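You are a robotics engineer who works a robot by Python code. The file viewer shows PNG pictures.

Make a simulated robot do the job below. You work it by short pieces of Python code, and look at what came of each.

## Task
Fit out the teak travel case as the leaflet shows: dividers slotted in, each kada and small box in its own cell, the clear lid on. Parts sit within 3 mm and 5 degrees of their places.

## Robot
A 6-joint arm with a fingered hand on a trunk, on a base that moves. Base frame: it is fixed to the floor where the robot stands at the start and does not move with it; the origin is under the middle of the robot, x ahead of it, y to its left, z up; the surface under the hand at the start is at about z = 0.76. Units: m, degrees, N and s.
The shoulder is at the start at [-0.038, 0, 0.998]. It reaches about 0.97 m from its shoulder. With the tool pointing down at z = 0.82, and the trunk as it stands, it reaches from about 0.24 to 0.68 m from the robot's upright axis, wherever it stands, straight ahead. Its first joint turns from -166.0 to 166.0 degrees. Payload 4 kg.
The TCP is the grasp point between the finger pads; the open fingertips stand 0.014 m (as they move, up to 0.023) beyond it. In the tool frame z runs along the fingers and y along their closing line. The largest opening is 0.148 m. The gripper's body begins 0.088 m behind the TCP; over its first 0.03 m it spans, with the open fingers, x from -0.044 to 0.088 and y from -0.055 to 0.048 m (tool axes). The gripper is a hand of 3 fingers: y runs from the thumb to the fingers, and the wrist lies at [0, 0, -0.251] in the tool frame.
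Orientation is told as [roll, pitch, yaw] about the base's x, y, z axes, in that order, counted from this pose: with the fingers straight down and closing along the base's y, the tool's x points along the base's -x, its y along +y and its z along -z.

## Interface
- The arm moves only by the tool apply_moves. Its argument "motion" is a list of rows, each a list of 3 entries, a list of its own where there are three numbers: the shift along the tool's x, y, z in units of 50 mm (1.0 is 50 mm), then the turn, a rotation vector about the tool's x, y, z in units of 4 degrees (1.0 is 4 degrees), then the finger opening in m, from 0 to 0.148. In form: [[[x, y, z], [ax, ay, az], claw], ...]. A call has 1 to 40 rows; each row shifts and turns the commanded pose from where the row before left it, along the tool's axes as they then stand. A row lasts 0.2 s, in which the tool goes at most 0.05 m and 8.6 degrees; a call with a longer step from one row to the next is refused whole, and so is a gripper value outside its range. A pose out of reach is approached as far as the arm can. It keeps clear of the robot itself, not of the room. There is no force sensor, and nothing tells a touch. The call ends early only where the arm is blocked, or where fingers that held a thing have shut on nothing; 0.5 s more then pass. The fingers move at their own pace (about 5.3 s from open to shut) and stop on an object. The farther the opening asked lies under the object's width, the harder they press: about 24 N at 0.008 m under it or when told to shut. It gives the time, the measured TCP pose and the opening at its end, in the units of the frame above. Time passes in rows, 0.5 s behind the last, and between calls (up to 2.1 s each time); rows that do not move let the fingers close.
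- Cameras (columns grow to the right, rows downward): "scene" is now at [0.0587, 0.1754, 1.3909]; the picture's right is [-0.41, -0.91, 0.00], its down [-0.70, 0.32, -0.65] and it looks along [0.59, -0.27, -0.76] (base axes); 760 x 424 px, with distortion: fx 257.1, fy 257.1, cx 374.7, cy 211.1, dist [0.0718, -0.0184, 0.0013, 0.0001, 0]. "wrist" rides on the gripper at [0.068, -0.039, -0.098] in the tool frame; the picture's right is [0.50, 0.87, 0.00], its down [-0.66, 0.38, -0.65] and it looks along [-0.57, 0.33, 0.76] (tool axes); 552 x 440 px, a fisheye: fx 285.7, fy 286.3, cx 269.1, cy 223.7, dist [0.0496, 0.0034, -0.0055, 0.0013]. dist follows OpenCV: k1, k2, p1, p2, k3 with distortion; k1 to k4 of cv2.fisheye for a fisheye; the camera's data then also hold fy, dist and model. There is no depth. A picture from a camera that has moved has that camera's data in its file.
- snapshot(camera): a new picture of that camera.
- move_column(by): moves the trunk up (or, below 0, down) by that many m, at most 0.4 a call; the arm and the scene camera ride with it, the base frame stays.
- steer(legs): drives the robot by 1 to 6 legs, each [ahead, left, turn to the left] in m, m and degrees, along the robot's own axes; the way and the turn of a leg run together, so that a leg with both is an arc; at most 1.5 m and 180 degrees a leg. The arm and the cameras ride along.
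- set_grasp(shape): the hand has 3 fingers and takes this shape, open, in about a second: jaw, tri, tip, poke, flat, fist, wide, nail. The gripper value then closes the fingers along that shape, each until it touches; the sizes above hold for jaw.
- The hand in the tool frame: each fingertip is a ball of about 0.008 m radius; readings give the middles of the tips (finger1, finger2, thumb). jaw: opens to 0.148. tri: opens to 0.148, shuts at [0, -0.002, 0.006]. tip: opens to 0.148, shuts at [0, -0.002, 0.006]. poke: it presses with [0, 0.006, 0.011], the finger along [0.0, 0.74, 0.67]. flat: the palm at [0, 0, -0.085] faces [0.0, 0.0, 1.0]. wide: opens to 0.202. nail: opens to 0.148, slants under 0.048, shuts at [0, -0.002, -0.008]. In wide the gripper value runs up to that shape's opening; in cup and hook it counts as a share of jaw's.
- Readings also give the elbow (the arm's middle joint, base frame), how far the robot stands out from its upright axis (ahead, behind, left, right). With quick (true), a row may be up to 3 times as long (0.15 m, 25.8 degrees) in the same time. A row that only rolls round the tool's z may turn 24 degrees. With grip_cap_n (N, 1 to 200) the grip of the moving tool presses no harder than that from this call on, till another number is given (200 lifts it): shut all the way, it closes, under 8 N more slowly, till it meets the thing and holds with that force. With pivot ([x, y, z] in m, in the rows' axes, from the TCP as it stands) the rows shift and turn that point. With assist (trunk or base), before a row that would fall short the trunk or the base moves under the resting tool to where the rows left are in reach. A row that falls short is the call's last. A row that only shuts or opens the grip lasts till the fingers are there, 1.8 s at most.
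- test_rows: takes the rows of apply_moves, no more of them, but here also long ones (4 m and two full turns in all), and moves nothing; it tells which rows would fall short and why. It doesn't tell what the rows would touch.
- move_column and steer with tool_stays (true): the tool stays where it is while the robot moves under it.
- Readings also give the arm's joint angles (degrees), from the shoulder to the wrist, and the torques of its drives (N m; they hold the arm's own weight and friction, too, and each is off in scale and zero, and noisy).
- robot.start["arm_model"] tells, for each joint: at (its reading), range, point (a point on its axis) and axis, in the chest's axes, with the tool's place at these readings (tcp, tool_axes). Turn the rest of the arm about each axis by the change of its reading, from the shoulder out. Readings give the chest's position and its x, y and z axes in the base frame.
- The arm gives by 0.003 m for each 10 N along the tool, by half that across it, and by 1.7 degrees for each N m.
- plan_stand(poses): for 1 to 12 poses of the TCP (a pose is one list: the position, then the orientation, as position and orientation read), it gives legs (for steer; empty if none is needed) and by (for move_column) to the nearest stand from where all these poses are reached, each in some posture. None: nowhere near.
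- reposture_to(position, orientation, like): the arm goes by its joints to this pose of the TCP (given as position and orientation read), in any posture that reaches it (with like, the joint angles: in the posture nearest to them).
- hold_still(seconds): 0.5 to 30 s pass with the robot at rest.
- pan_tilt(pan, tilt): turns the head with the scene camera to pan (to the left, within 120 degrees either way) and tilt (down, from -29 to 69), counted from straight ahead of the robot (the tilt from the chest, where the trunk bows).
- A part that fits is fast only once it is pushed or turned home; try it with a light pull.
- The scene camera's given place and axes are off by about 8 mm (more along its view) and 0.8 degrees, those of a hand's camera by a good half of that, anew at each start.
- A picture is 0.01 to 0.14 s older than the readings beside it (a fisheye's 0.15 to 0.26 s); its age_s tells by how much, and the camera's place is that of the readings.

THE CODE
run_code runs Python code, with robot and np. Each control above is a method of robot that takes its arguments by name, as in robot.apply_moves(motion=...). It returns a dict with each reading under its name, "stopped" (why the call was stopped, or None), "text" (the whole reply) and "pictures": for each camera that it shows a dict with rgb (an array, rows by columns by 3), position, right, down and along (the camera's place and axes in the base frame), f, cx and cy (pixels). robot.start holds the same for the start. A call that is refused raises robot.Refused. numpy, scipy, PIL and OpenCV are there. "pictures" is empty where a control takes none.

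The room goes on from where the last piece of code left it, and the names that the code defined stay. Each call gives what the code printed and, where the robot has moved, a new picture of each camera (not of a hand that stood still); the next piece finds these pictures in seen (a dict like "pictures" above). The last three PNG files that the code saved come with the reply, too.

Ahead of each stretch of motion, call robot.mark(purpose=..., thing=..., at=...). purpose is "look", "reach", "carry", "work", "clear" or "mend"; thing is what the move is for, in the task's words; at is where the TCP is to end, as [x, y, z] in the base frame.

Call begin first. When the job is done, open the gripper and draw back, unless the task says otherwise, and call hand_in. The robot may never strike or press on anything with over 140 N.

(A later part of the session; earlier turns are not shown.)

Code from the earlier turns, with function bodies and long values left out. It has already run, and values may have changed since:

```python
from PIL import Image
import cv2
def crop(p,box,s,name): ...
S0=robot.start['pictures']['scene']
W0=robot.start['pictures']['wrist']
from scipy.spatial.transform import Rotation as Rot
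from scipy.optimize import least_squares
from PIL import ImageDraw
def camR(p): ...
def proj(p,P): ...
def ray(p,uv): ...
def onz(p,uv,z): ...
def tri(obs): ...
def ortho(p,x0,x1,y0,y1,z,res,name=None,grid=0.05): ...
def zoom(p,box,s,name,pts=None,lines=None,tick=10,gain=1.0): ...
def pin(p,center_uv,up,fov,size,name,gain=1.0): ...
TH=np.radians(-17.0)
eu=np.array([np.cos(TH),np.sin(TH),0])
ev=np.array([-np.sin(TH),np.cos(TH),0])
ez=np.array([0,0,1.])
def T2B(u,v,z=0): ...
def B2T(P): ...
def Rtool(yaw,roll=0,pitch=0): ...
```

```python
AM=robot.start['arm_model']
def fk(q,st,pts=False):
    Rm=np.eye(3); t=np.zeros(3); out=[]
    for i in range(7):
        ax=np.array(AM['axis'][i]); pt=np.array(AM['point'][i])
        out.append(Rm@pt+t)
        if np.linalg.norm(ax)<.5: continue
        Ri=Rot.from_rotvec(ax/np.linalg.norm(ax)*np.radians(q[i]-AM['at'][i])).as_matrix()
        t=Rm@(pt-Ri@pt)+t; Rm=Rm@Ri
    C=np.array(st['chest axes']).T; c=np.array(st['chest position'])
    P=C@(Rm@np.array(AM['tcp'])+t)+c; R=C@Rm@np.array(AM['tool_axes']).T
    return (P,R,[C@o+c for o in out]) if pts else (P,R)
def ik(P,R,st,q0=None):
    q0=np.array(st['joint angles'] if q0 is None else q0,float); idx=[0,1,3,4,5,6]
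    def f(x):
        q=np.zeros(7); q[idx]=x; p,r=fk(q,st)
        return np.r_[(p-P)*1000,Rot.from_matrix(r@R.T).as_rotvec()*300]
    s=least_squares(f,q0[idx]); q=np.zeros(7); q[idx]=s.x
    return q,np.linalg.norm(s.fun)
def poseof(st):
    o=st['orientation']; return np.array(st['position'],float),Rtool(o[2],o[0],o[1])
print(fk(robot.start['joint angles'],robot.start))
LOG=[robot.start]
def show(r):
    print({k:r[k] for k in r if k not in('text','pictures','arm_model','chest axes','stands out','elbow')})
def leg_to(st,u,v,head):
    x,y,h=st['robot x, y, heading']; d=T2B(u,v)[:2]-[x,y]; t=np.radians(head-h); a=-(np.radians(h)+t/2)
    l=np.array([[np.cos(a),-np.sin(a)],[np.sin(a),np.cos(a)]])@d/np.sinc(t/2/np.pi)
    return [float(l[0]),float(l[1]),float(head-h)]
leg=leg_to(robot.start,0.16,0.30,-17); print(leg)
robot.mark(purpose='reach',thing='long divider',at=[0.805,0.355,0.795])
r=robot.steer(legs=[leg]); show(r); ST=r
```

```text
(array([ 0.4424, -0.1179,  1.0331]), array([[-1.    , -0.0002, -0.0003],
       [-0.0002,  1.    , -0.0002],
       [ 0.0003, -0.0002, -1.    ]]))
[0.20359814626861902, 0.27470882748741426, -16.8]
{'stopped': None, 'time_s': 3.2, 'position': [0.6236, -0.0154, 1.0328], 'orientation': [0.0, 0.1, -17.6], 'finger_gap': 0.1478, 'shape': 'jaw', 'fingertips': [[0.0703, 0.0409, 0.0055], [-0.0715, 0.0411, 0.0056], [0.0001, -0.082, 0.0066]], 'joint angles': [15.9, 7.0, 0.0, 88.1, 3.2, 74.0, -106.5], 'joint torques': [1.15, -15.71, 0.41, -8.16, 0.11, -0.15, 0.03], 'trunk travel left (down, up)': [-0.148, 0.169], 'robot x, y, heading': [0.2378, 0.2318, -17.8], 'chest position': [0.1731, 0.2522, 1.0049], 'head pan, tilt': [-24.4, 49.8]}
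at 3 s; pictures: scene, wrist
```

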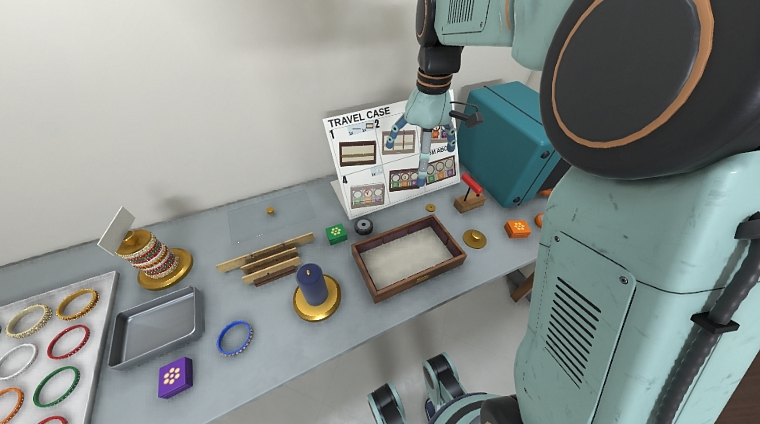

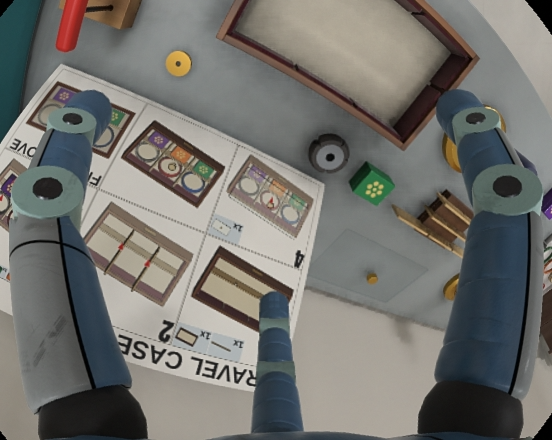

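```python
S1=seen['scene']; W1=seen['wrist']
for p in (S1,W1): print({k:v for k,v in p.items() if k!='rgb'})
zoom(S1,(205,190,355,300),10,'a.png')
zoom(W1,(200,0,490,160),5,'b.png',gain=1.4)
pin(W1,(190,240),[0,0,1],65,(1400,1000),'c.png',1.2)
```

```text
{'position': array([0.3469, 0.3806, 1.3908]), 'right': array([-0.669 , -0.7433,  0.0002]), 'down': array([-0.5678,  0.5109, -0.6454]), 'along': array([ 0.4796, -0.4319, -0.7638]), 'f': 257.1, 'cx': 374.7, 'cy': 211.1, 'fy': 257.1, 'dist': array([ 0.0718, -0.0184,  0.0013,  0.0001,  0.    ]), 'model': 'radial', 'age_s': 0.049}
{'position': array([ 0.5471, -0.032 ,  1.13  ]), 'right': array([-0.2146,  0.9767,  0.0008]), 'down': array([0.7387, 0.1618, 0.6543]), 'along': array([ 0.639 ,  0.141 , -0.7561]), 'f': 285.7, 'cx': 269.1, 'cy': 223.7, 'fy': 286.3, 'dist': array([ 0.0496,  0.0034, -0.0055,  0.0013]), 'model': 'fisheye', 'age_s': 0.22}
at 3 s; pictures: a.png, b.png, c.png
```

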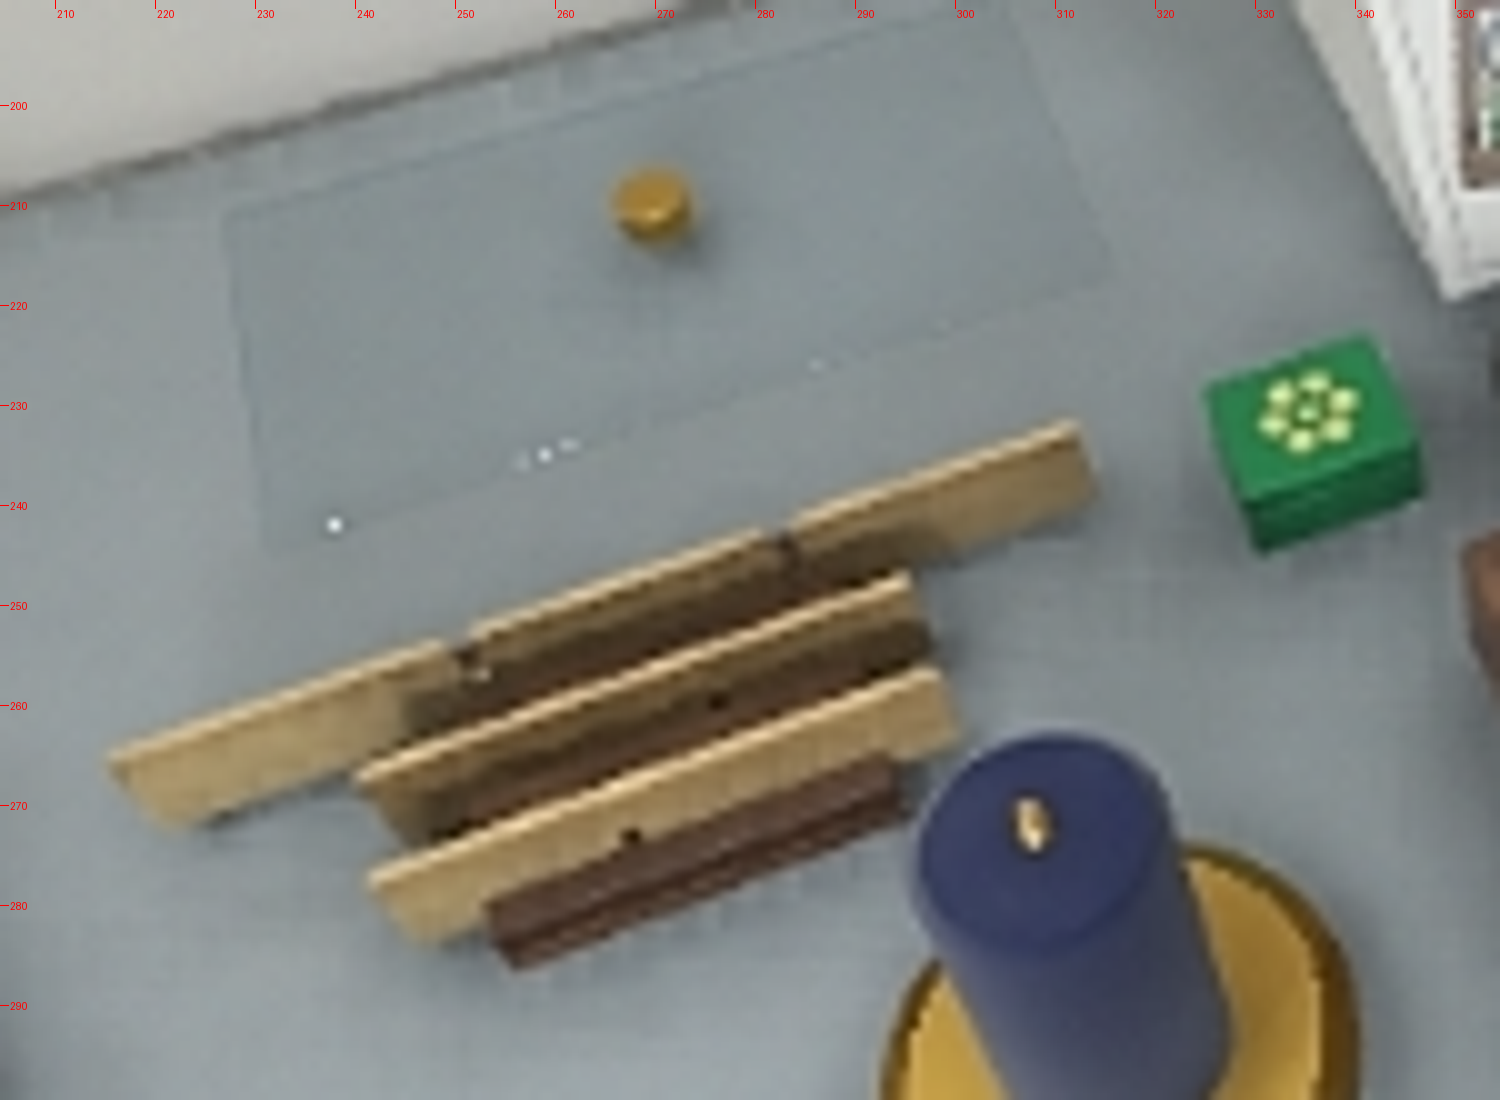

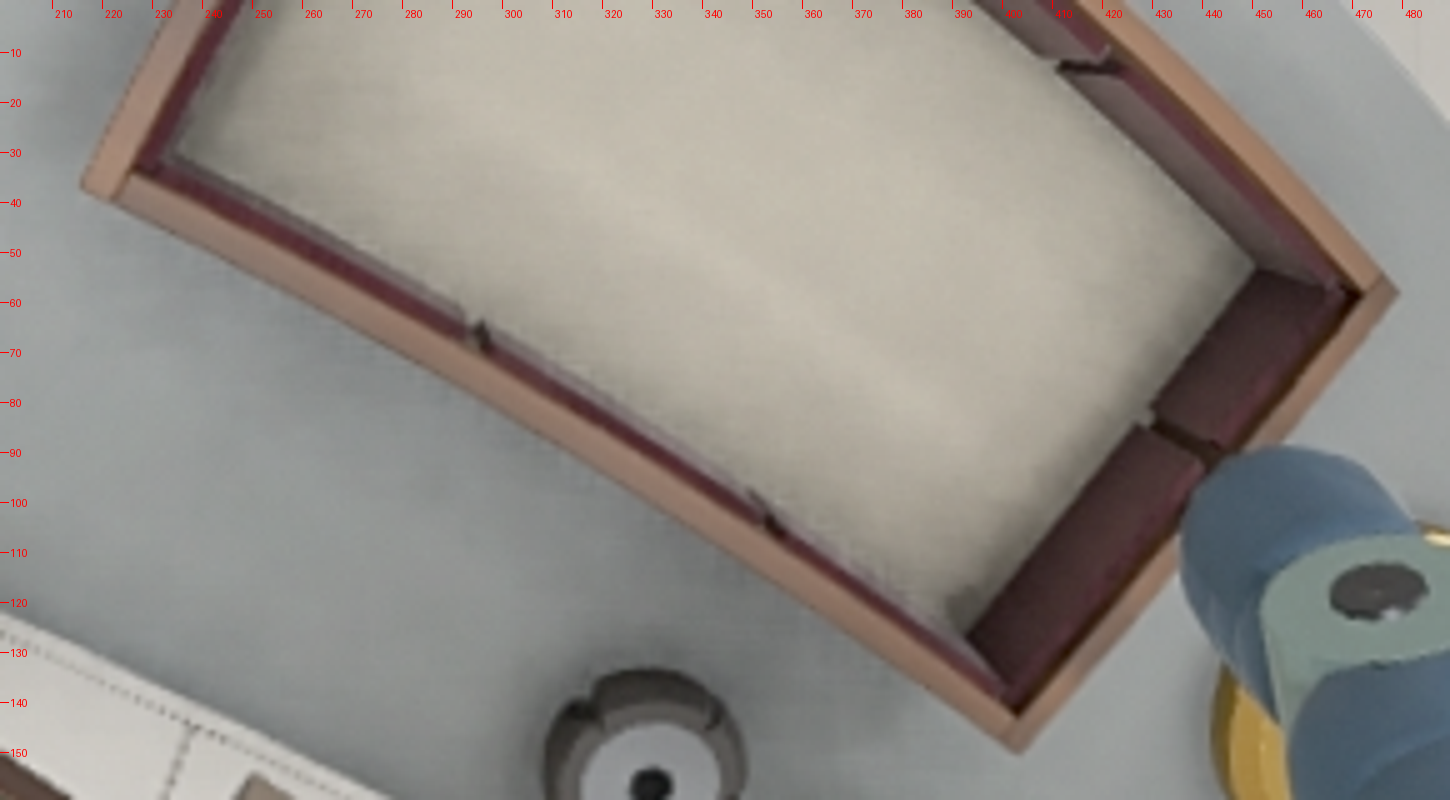

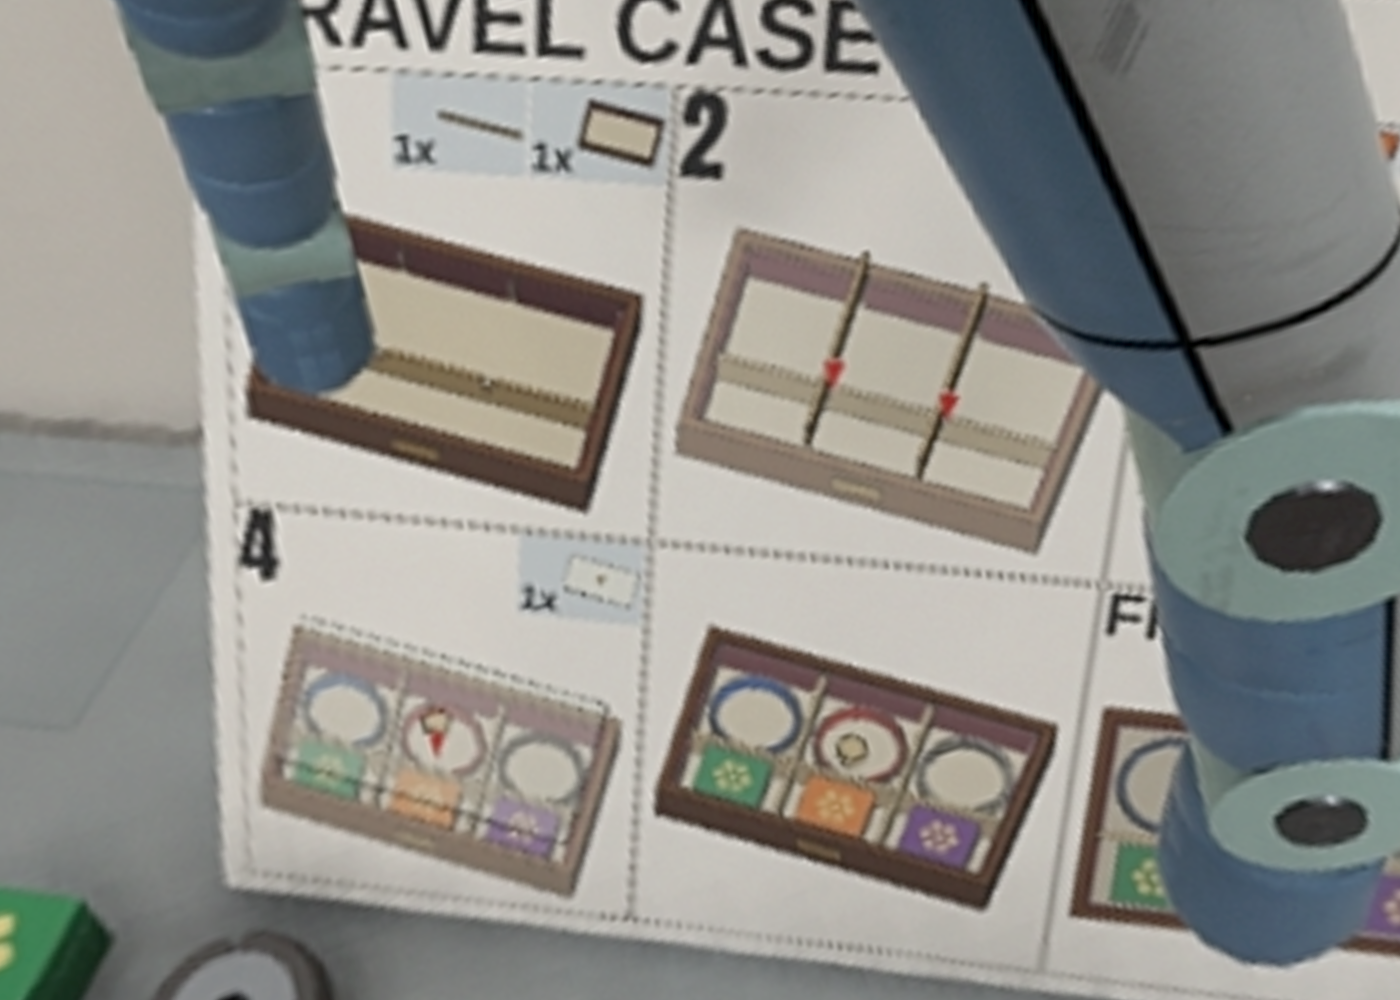

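```python
def Z(box,s,xy): return (box[0]+xy[0]/s-0.5, box[1]+xy[1]/s-0.5)
PIC={'S0':S0,'W0':W0,'S1':S1,'W1':W1}
OBS={}
def add(pic,box,s,**kw):
    for k,xy in kw.items(): OBS.setdefault(k,{})[pic]=np.array(Z(box,s,xy))
add('S0',(180,140),7,cFL=(794,399),cFR=(1381,351),cNL=(767,682),cNR=(1431,620),LtL=(70,330),LtR=(636,290),gflow=(776,318),wheel=(960,324),washer=(1432,329),MtL=(183,370),MtR=(503,346),NtL=(158,419),knob=(501,135))
add('W0',(230,90),6,cFL=(700,1133),cFR=(66,597),cNL=(1149,875),cNR=(627,152),gflow=(533,1209),wheel=(382,1069))
add('S1',(205,190),10,LtL=(108,761),LtR=(1077,425),gflow=(1309,411),MtL=(357,777),MtR=(908,578),NtL=(368,882),NtR=(937,672),knob=(652,198))
add('W1',(200,0),5,cFL=(1018,754),cFR=(79,185),cNL=(1399,291),wheel=(651,785))
zoom(S1,(340,190,490,310),9,'a.png')
zoom(W1,(300,150,490,320),7,'b.png',gain=1.3)
zoom(W0,(280,270,420,370),9,'c.png',gain=1.3)
for k,o in OBS.items():
    if len(o)>1:
        X,e=tri([(PIC[n],uv) for n,uv in o.items()]); print(k,B2T(X),e)
```

```text
cFL [0.5818 0.3619 0.8057] [array([1.3, 1.1]), array([0.5, 0.7]), array([0.4, 2.7])]
cFR [0.5819 0.0954 0.8041] [array([2.6, 0.5]), array([2., 2.]), array([2.6, 3.9])]
cNL [0.4251 0.3583 0.8098] [array([1.8, 1.5]), array([0.4, 2.2]), array([0.4, 2.3])]
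cNR [0.4277 0.0988 0.801 ] [array([1.8, 1.4]), array([0.1, 5.3])]
LtL [0.6803 0.6914 0.7978] [array([ 0.3, -0.3]), array([-0.2,  0.5])]
LtR [0.6775 0.4462 0.798 ] [array([ 0.2, -0.4]), array([-0.1,  0.5])]
gflow [0.6626 0.3839 0.7841] [array([0.3, 0.2]), array([-0.8,  1.5]), array([0.2, 1. ])]
wheel [0.6535 0.296  0.7757] [array([1.1, 0.7]), array([0.9, 0.3]), array([0.3, 2.8])]
MtL [0.6516 0.6383 0.7944] [array([ 0.3, -0.3]), array([-0.2,  0.5])]
MtR [0.6482 0.5009 0.797 ] [array([ 0.3, -0.5]), array([-0.2,  0.7])]
NtL [0.6191 0.6384 0.7968] [array([ 0.3, -0.3]), array([-0.2,  0.5])]
knob [0.8335 0.5399 0.7763] [array([ 0.2, -0.5]), array([-0.1,  0.6])]
at 3 s; pictures: a.png, b.png, c.png
```

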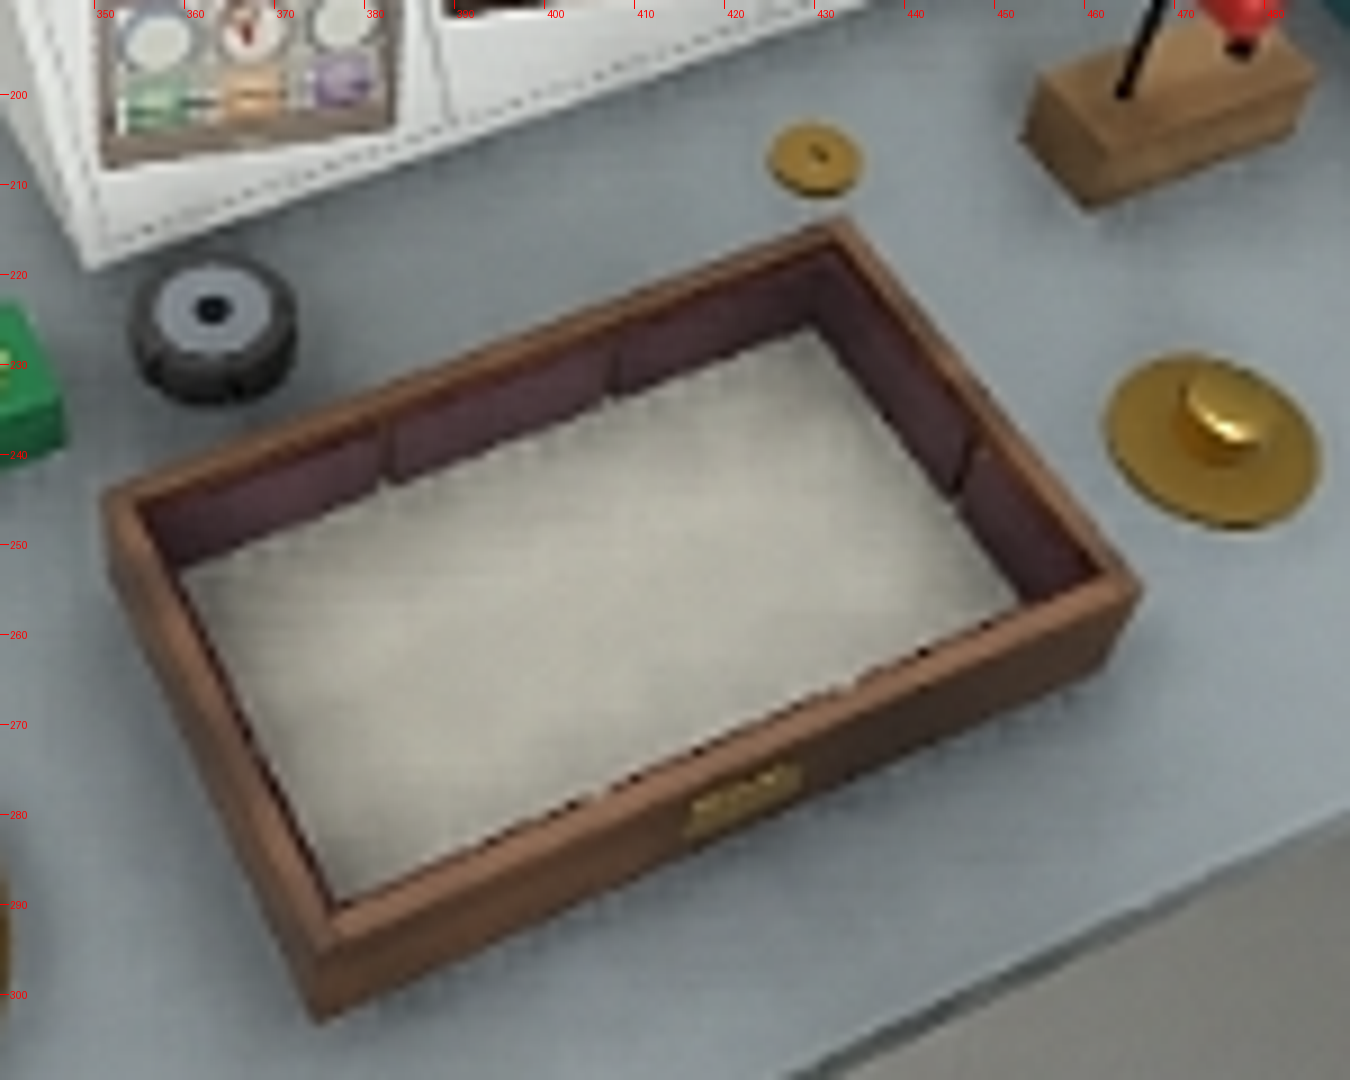

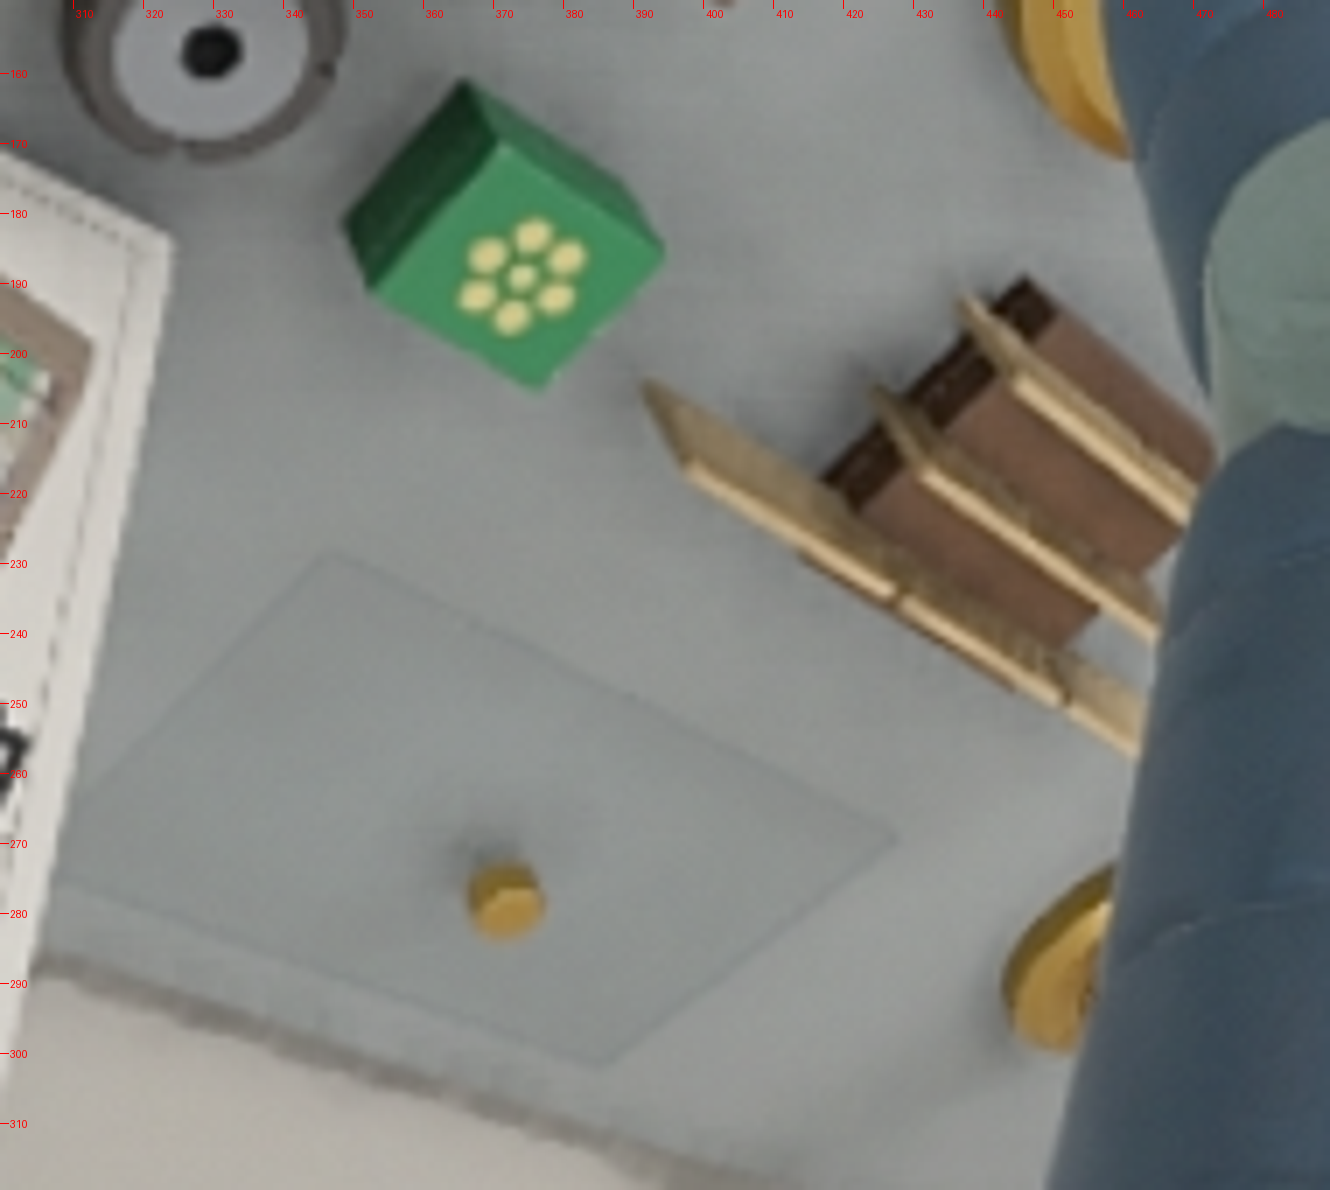

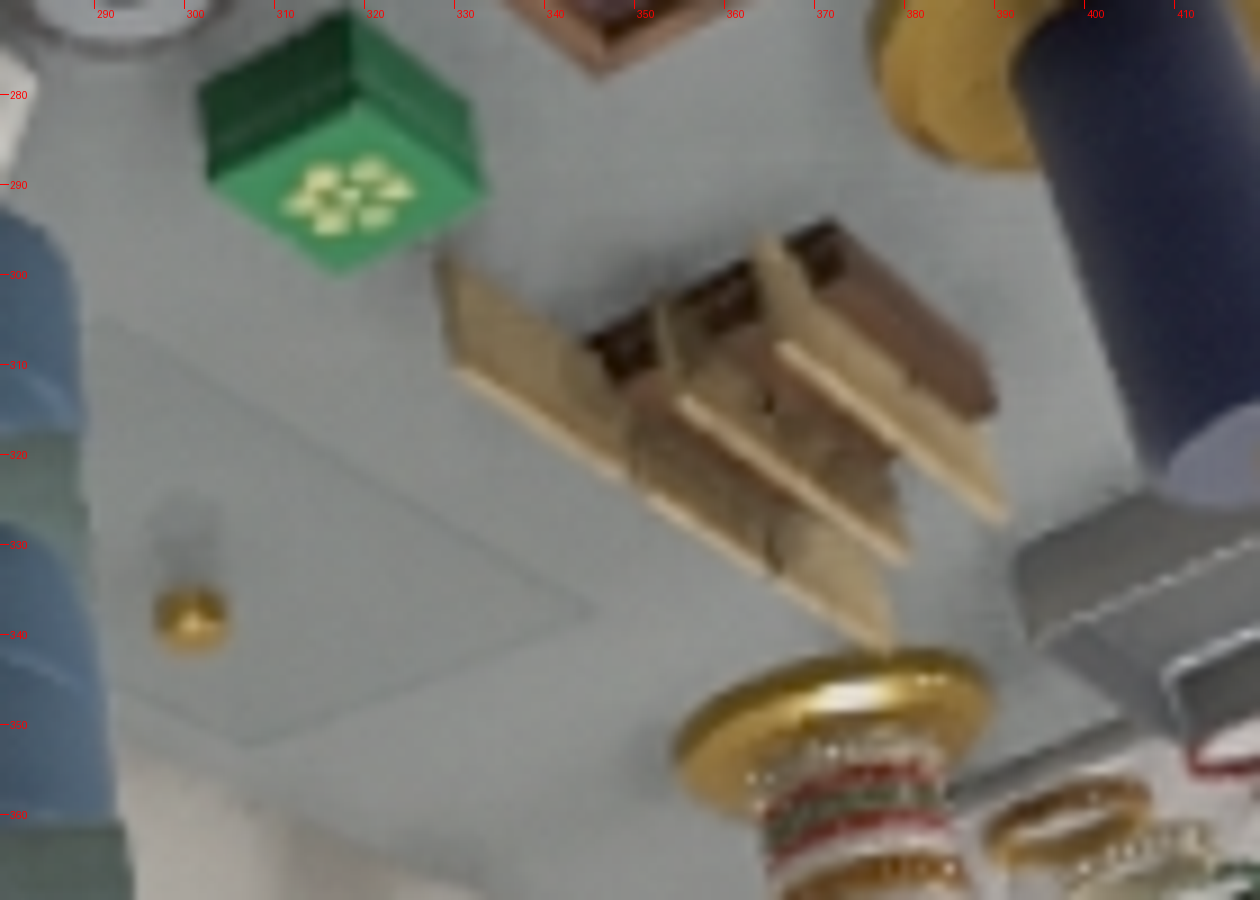

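```python
from scipy.spatial.transform import Slerp
from scipy.ndimage import uniform_filter1d
add('S1',(340,190),9,cFL=(101,496),cFR=(841,213),cNL=(324,953),cNR=(1143,588),wheel=(212,310),washer=(819,153))
add('W1',(300,150),7,gflow=(522,277),LtR=(686,466),MtR=(922,472),NtR=(1016,380),knob=(510,911))
add('W0',(280,270),9,LtR=(455,368),LtL=(893,646),MtR=(680,400),MtL=(908,560),NtR=(781,346),NtL=(1006,523))
CMD={'P':np.array(ST['position'],float),'R':poseof(ST)[1],'g':0.148}
def plan(wps,v=0.04,w=8.0,blend=0.35,start=None):
    """wps: list of (P,R,g[,v]) ; returns a list of poses, one per row, on a rounded path"""
    c=start or CMD; P=[c['P']];R=[c['R']];G=[c['g']];T=[0.]
    for wp in wps:
        p=P[-1] if wp[0] is None else np.array(wp[0],float); r=R[-1] if wp[1] is None else wp[1]; g=G[-1] if wp[2] is None else wp[2]
        vv=wp[3] if len(wp)>3 else v
        T.append(T[-1]+max(np.linalg.norm(p-P[-1])/vv,np.degrees(Rot.from_matrix(r@R[-1].T).magnitude())/w,0.05)); P.append(p);R.append(r);G.append(g)
    T=np.array(T);P=np.array(P); sl=Slerp(T,Rot.from_matrix(R))
    h=min(1.0,T[-1]*blend); n=max(1,int(np.ceil(T[-1]+2*h))); out=[]
    for t in np.linspace(-h,T[-1]+h,n+1)[1:]:
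        ts=np.clip(t+np.linspace(-h,h,21),0,T[-1])
        p=np.array([np.interp(ts,T,P[:,k]).mean() for k in range(3)]); r=sl(ts).mean().as_matrix()
        i=min(max(np.searchsorted(T,t-1e-9),1),len(T)-1); out.append((p,r,G[i]))
    return out
def rows_of(poses,start=None):
    c=start or CMD; p0,r0=c['P'],c['R']; rows=[]
    for p,r,g in poses:
        rows.append([(r0.T@(p-p0)/0.05).round(5).tolist(),(np.degrees(Rot.from_matrix(r0.T@r).as_rotvec())/4).round(5).tolist(),float(g)]); p0,r0=p,r
    return rows
NP=[1]; STS={'0':robot.start,'1':ST}
def run(poses,**kw):
    global ST
    r=robot.apply_moves(motion=rows_of(poses),**kw); ST=r; LOG.append(r)
    CMD['P'],CMD['R'],CMD['g']=poses[-1]
    p,R=poseof(r)
    print('t',r['time_s'],'stop',r['stopped'],'uvz',B2T(p),'ori',r['orientation'],'gap',r['finger_gap'],'err mm',(B2T(p-CMD['P'])*1000).round(1),'deg',np.degrees(Rot.from_matrix(R@CMD['R'].T).as_rotvec()).round(2))
    print('  q',r['joint angles'],'tq',r['joint torques'],'tips',r['fingertips'])
    if r['stopped']: print(r['text']); CMD['P'],CMD['R']=p,R
    return r
def go(wps,v=0.04,w=8.0,**kw): return run(plan(wps,v,w),**kw)
def keep(src=None):
    src=src or seen; NP[0]+=1; n=str(NP[0]); PIC['W'+n]=src['wrist']; PIC['S'+n]=src['scene']; STS[n]=ST; print('kept',n); return n
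ps=plan([(T2B(0.60,0.36,0.96),Rtool(-85),0.085)]); print(len(ps))
print(robot.test_rows(motion=rows_of(plan([(T2B(0.60,0.36,0.96),Rtool(-85),0.085),(T2B(0.68,0.57,0.87),Rtool(-107),0.03),(T2B(0.68,0.57,0.79),None,None)])))['text'])
r=run(ps); print(r['pictures'].keys())
```

```text
11
every row is in reach
fingertips at the last pose, as now bent (base frame): [[0.878, 0.402, 0.784], [0.836, 0.266, 0.784], [0.739, 0.37, 0.784]]
t 5.7 stop None uvz [0.6021 0.36   0.9619] ori [-0.1, -0.2, -85.1] gap 0.0841 err mm [ 2.1 -0.   1.9] deg [-0.21  0.08 -0.1 ]
  q [-10.1, 8.2, 0.0, 98.4, -2.5, 62.4, -11.4] tq [0.3, -15.53, 0.36, -7.53, 0.23, -0.2, -0.01] tips [[0.0435, 0.0246, 0.0054], [-0.0428, 0.0244, 0.0059], [-0.0003, -0.0498, 0.0055]]
dict_keys([])
at 6 s; pictures: scene, wrist
```

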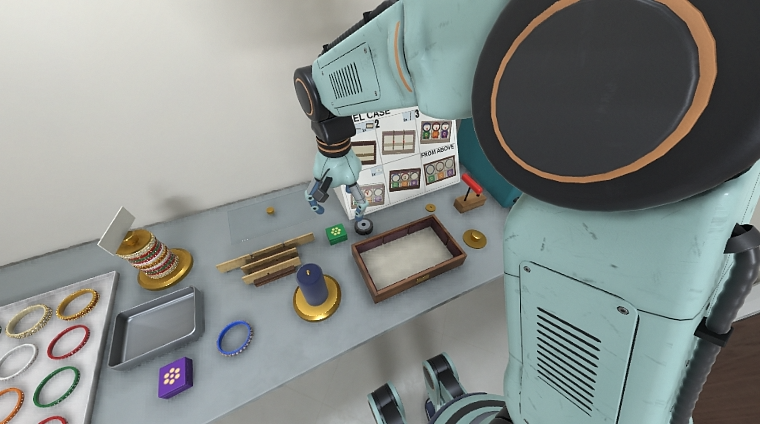

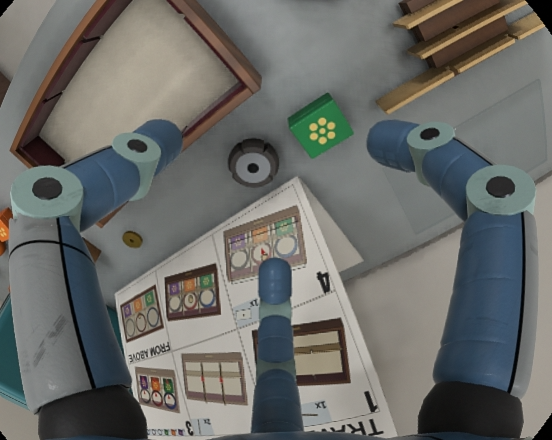

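```python
keep(); W2=PIC['W2']; S2=PIC['S2']
def intool(n):
    p=dict(PIC['W'+n]); P,R=poseof(STS[n])
    p['position']=R.T@(p['position']-P)
    for k in('right','down','along'): p[k]=R.T@p[k]
    return p
for n in '012':
    p=intool(n); print(p['position'],p['right'],p['down'],p['along'])
WT=intool('0')
def onplane(p,uv,n,d):
    r=ray(p,uv); n=np.array(n,float); t=(d-p['position']@n)/(r@n); return np.squeeze(p['position']+r*t[:,None])
for uv in [(47,187),(71,118),(137,145)]: print(uv,onplane(WT,uv,[1,0,0],0.011))
print(onplane(WT,(92,410),[1,0,0],0.0))
print(proj(WT,np.array(ST['fingertips'])))
zoom(S2,(400,105,470,195),12,'a.png')
zoom(W2,(0,0,280,260),5,'b.png',gain=1.4)
zoom(W2,(272,0,552,260),5,'c.png',gain=1.3)
```

```text
kept 2
[ 0.069  -0.0406 -0.0967] [ 0.5001  0.866  -0.0002] [-0.6547  0.378  -0.6545] [-0.5668  0.3274  0.756 ]
[ 0.0681 -0.039  -0.0971] [0.4999 0.8661 0.0001] [-0.6541  0.3776 -0.6554] [-0.5678  0.3276  0.7551]
[ 0.0685 -0.0407 -0.0974] [0.4992 0.8665 0.0001] [-0.6554  0.3778 -0.654 ] [-0.5667  0.3263  0.7566]
(47, 187) [ 0.011  -0.0748 -0.0436]
(71, 118) [ 0.011  -0.0885 -0.009 ]
(137, 145) [ 0.011  -0.0613 -0.008 ]
[ 0.     -0.043  -0.0878]
[[373.8998 162.4367]
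 [269.7343 277.1932]
 [167.0461 163.7392]]
at 6 s; pictures: a.png, b.png, c.png
```

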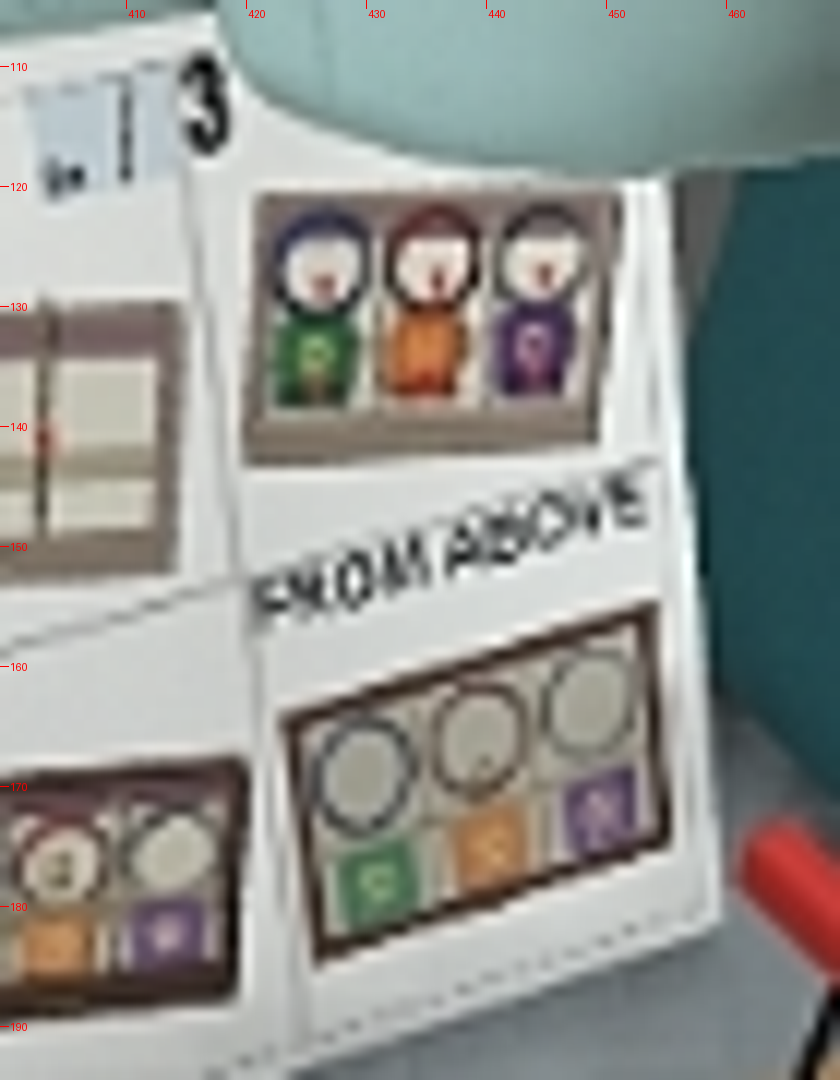

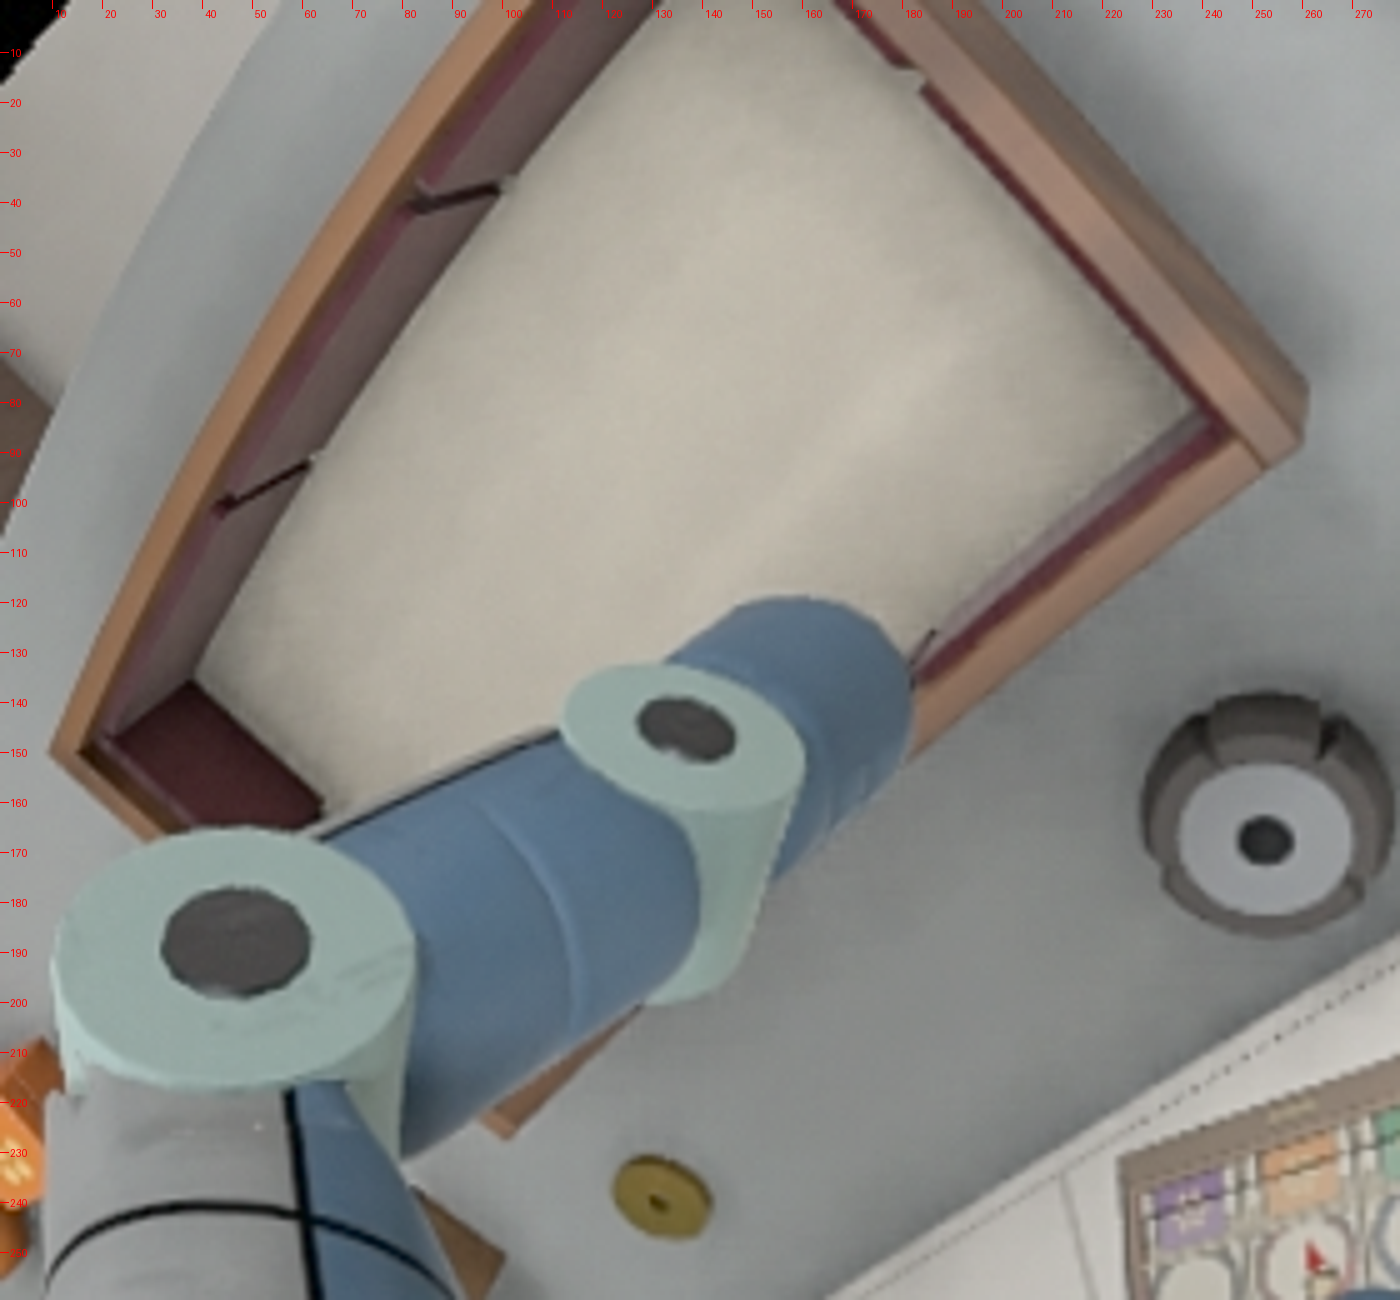

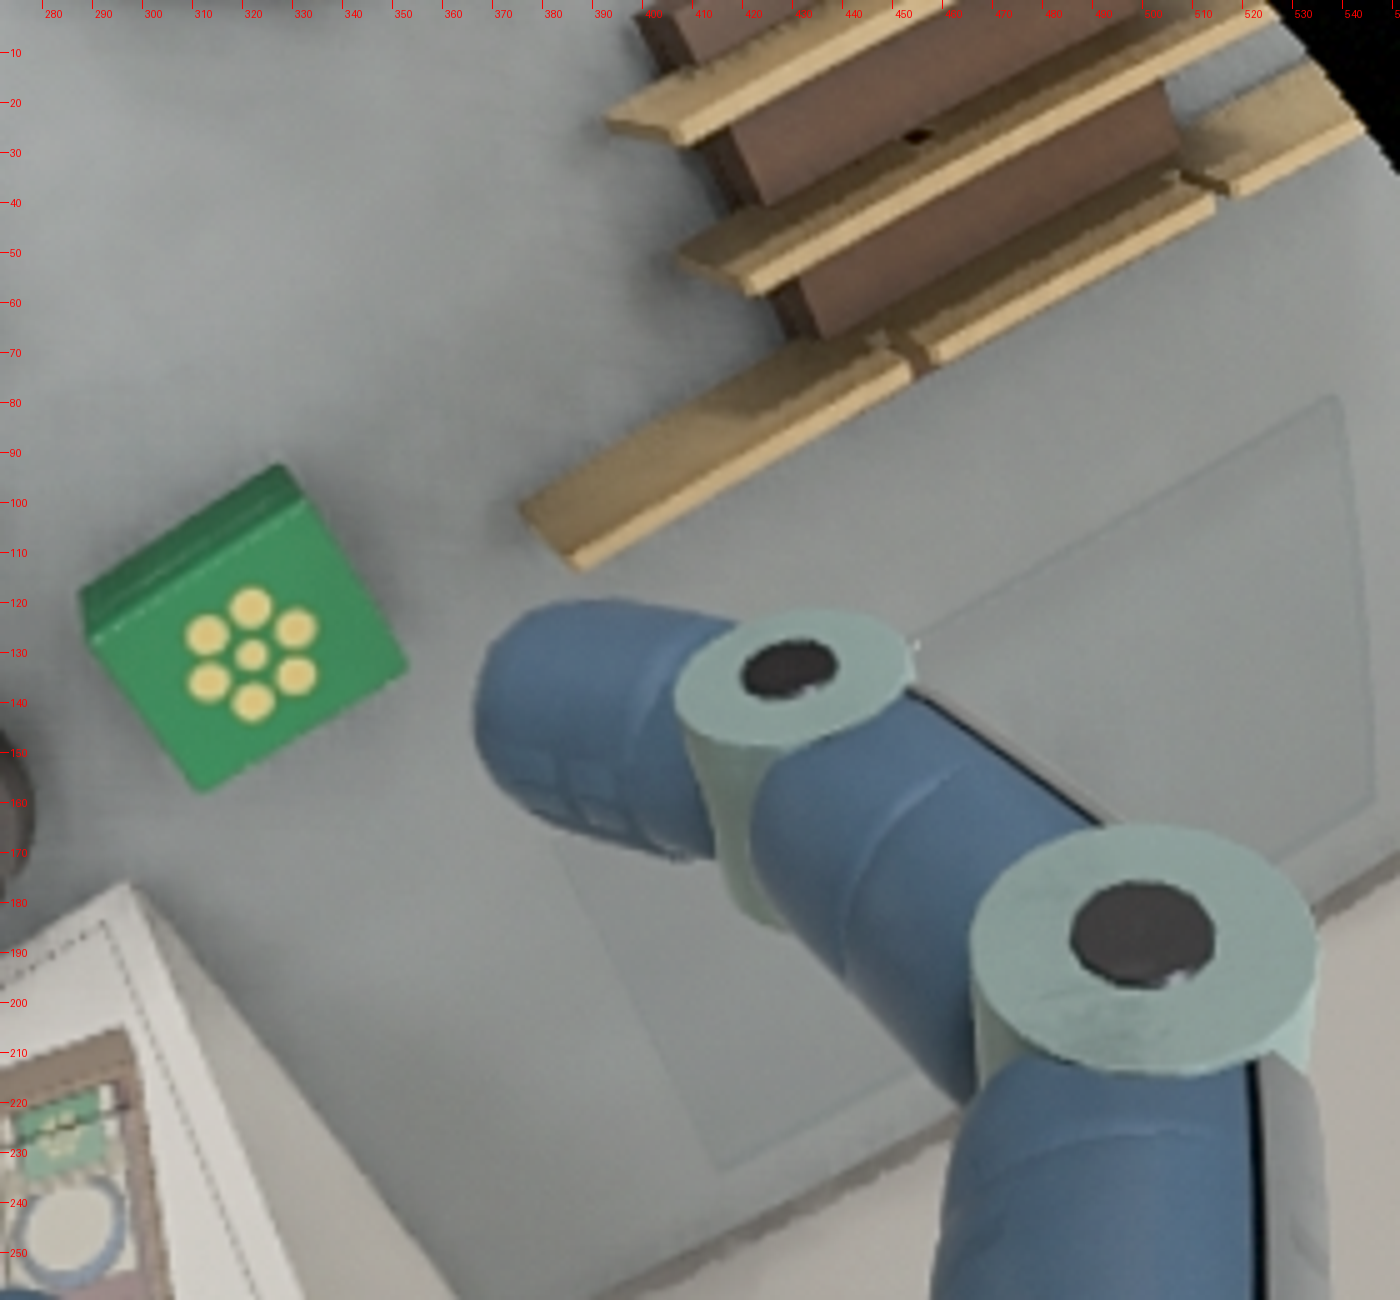

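```python
add('W2',(0,0),5,cNR=(48,753),cFL=(1302,440),cFR=(509,1141),wheel=(1266,840),washer=(1159,1202))
add('W2',(272,0),5,gflow=(251,655),LtR=(576,565),MtR=(749,288),NtR=(678,138),leafBL=(128,881),lidNL=(1337,394),lidFL=(1376,797),lidFR=(722,1171))
add('W1',(300,150),7,leafBL=(175,241),lidNL=(899,837),lidFL=(603,1067))
add('W0',(280,270),9,lidNL=(597,609),lidFL=(250,746))
add('W0',(230,90),6,leafBL=(326,1134))
add('S1',(205,190),10,leafBL=(1449,301),lidFL=(224,215))
add('S0',(180,140),7,leafBL=(912,293))
OBS['washer']['W0']=np.array([202.0,180.5]); OBS['washer']['W1']=np.array([177.5,63.5])
sn=robot.snapshot(camera='wrist'); W2b=sn['pictures']['wrist']; print(sn['text']); print(W2b['position'],W2['position'],np.abs(W2b['rgb'].astype(int)-W2['rgb']).mean())
def corr(p,c):
    q=dict(p); M=camR(p); q['position']=p['position']+M.T@c[:3]
    M2=Rot.from_rotvec(c[3:6]).as_matrix().T@M; q['right'],q['down'],q['along']=M2; return q
def ba():
    names=[k for k,o in OBS.items() if len(o)>1]; pics=sorted({n for k in names for n in OBS[k]})
    X0=np.array([tri([(PIC[n],uv) for n,uv in OBS[k].items()])[0] for k in names])
    def cams(x): return {n:corr(corr(PIC[n],x[12+6*i:18+6*i]),x[:6] if n[0]=='W' else x[6:12]) for i,n in enumerate(pics)}
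    m=12+6*len(pics)
    def f(x):
        C=cams(x); X=x[m:].reshape(-1,3); res=[]
        for j,k in enumerate(names):
            for n,uv in OBS[k].items(): res+=list((proj(C[n],X[j])-uv)/0.5)
        return np.r_[res,x[:3]/.006,x[3:6]/.009,x[6:9]/.01,x[9:12]/.014,(x[12:m].reshape(-1,6)/np.r_[[.0005]*3,[.001]*3]).ravel()]
    s=least_squares(f,np.r_[np.zeros(m),X0.ravel()],x_scale=1e-3,loss='soft_l1',f_scale=2)
    sd=np.sqrt(np.diag(np.linalg.inv(s.jac.T@s.jac)))
    print('rms',np.sqrt(np.mean(s.fun**2)),'\nW',s.x[:6],sd[:6],'\nS',s.x[6:12],sd[6:12])
    C=cams(s.x); X=s.x[m:].reshape(-1,3)
    for j,k in enumerate(names): print(k,B2T(X[j]),{n:tuple((proj(C[n],X[j])-uv).round(1).tolist()) for n,uv in OBS[k].items()})
    return s.x[:6],s.x[6:12],dict(zip(names,X))
CW,CS,PT=ba()
WTc=corr(intool('2'),CW); WTc['rgb']=W2b['rgb']
zoom(WTc,(0,60,552,440),2.6,'a.png',pts=ST['fingertips'],tick=20)
```

```text
taken
[0.6347 0.2333 1.0591] [0.6347 0.2333 1.0591] 3.4710776240667545
rms 14.074245868251499 
W [-0.0043  0.0048  0.0051 -0.0041  0.0048  0.0034] [0.0017 0.004  0.0044 0.0024 0.0042 0.004 ] 
S [ 0.0084  0.0028 -0.0048  0.0095  0.0004  0.003 ] [0.0038 0.0051 0.0053 0.005  0.0046 0.0044]
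cFL [0.5864 0.3569 0.8123] {'S0': (0.3, 0.2), 'W0': (-0.2, -0.3), 'W1': (0.4, 0.0), 'S1': (-0.4, -0.2), 'W2': (-0.0, 0.1)}
cFR [0.5858 0.0935 0.8102] {'S0': (0.3, -0.1), 'W0': (0.3, 0.2), 'W1': (0.1, -0.7), 'S1': (0.4, -0.0), 'W2': (1.2, 0.4)}
cNL [0.4321 0.3561 0.8128] {'S0': (0.1, 0.2), 'W0': (-0.3, 0.2), 'W1': (0.1, -0.3), 'S1': (-0.3, -0.0)}
cNR [0.4303 0.0948 0.8096] {'S0': (0.2, -0.0), 'W0': (0.7, 0.0), 'S1': (0.5, 0.2), 'W2': (0.7, 0.5)}
LtL [0.6741 0.6799 0.8095] {'S0': (0.0, 0.3), 'S1': (0.1, 0.2), 'W0': (-0.2, 0.5)}
LtR [0.6748 0.4378 0.8061] {'S0': (-0.0, 0.2), 'S1': (-0.3, 0.1), 'W1': (0.1, 0.6), 'W0': (0.1, -0.4), 'W2': (-0.2, 0.1)}
gflow [0.66   0.3753 0.7948] {'S0': (0.0, 0.2), 'W0': (0.1, 0.2), 'S1': (-0.0, 0.0), 'W1': (-0.0, -0.3), 'W2': (0.1, 0.1)}
wheel [0.6551 0.2907 0.7856] {'S0': (0.0, 0.1), 'W0': (0.4, -0.2), 'W1': (-0.0, -0.1), 'S1': (0.1, -0.1), 'W2': (0.2, 0.2)}
washer [0.6447 0.06   0.762 ] {'S0': (0.1, 0.3), 'S1': (-1.1, 0.4), 'W2': (-95.4, -0.4), 'W0': (-1.0, 0.0), 'W1': (0.2, 0.7)}
MtL [0.6435 0.6261 0.8091] {'S0': (-0.4, -0.0), 'S1': (0.2, 0.0), 'W0': (-0.2, 0.0)}
MtR [0.6441 0.4911 0.8079] {'S0': (0.1, -0.3), 'S1': (0.0, -0.2), 'W1': (0.1, 0.2), 'W0': (-0.5, -0.2), 'W2': (-0.0, -0.3)}
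NtL [0.6123 0.6267 0.8105] {'S0': (-0.3, -0.1), 'S1': (0.1, -0.1), 'W0': (-0.0, -0.1)}
knob [0.8238 0.5287 0.7929] {'S0': (-0.3, -0.3), 'S1': (0.1, 0.1), 'W1': (-0.1, -0.1)}
NtR [0.6141 0.4917 0.8069] {'S1': (-0.2, -0.4), 'W1': (-0.4, 0.5), 'W0': (-0.1, -0.0), 'W2': (-0.2, -0.4)}
leafBL [0.702  0.3186 0.77  ] {'W2': (0.0, -0.1), 'W1': (-0.1, -0.3), 'W0': (0.2, -0.2), 'S1': (-0.3, -0.4), 'S0': (-0.2, -0.7)}
lidNL [0.7546 0.6456 0.7752] {'W2': (-0.0, -0.2), 'W1': (-0.1, -0.2), 'W0': (-0.4, 0.6)}
lidFL [0.8921 0.6489 0.7727] {'W2': (0.6, -0.3), 'W1': (-0.7, 0.0), 'W0': (0.1, 0.1), 'S1': (0.7, 0.1)}
at 6 s; pictures: a.png
```

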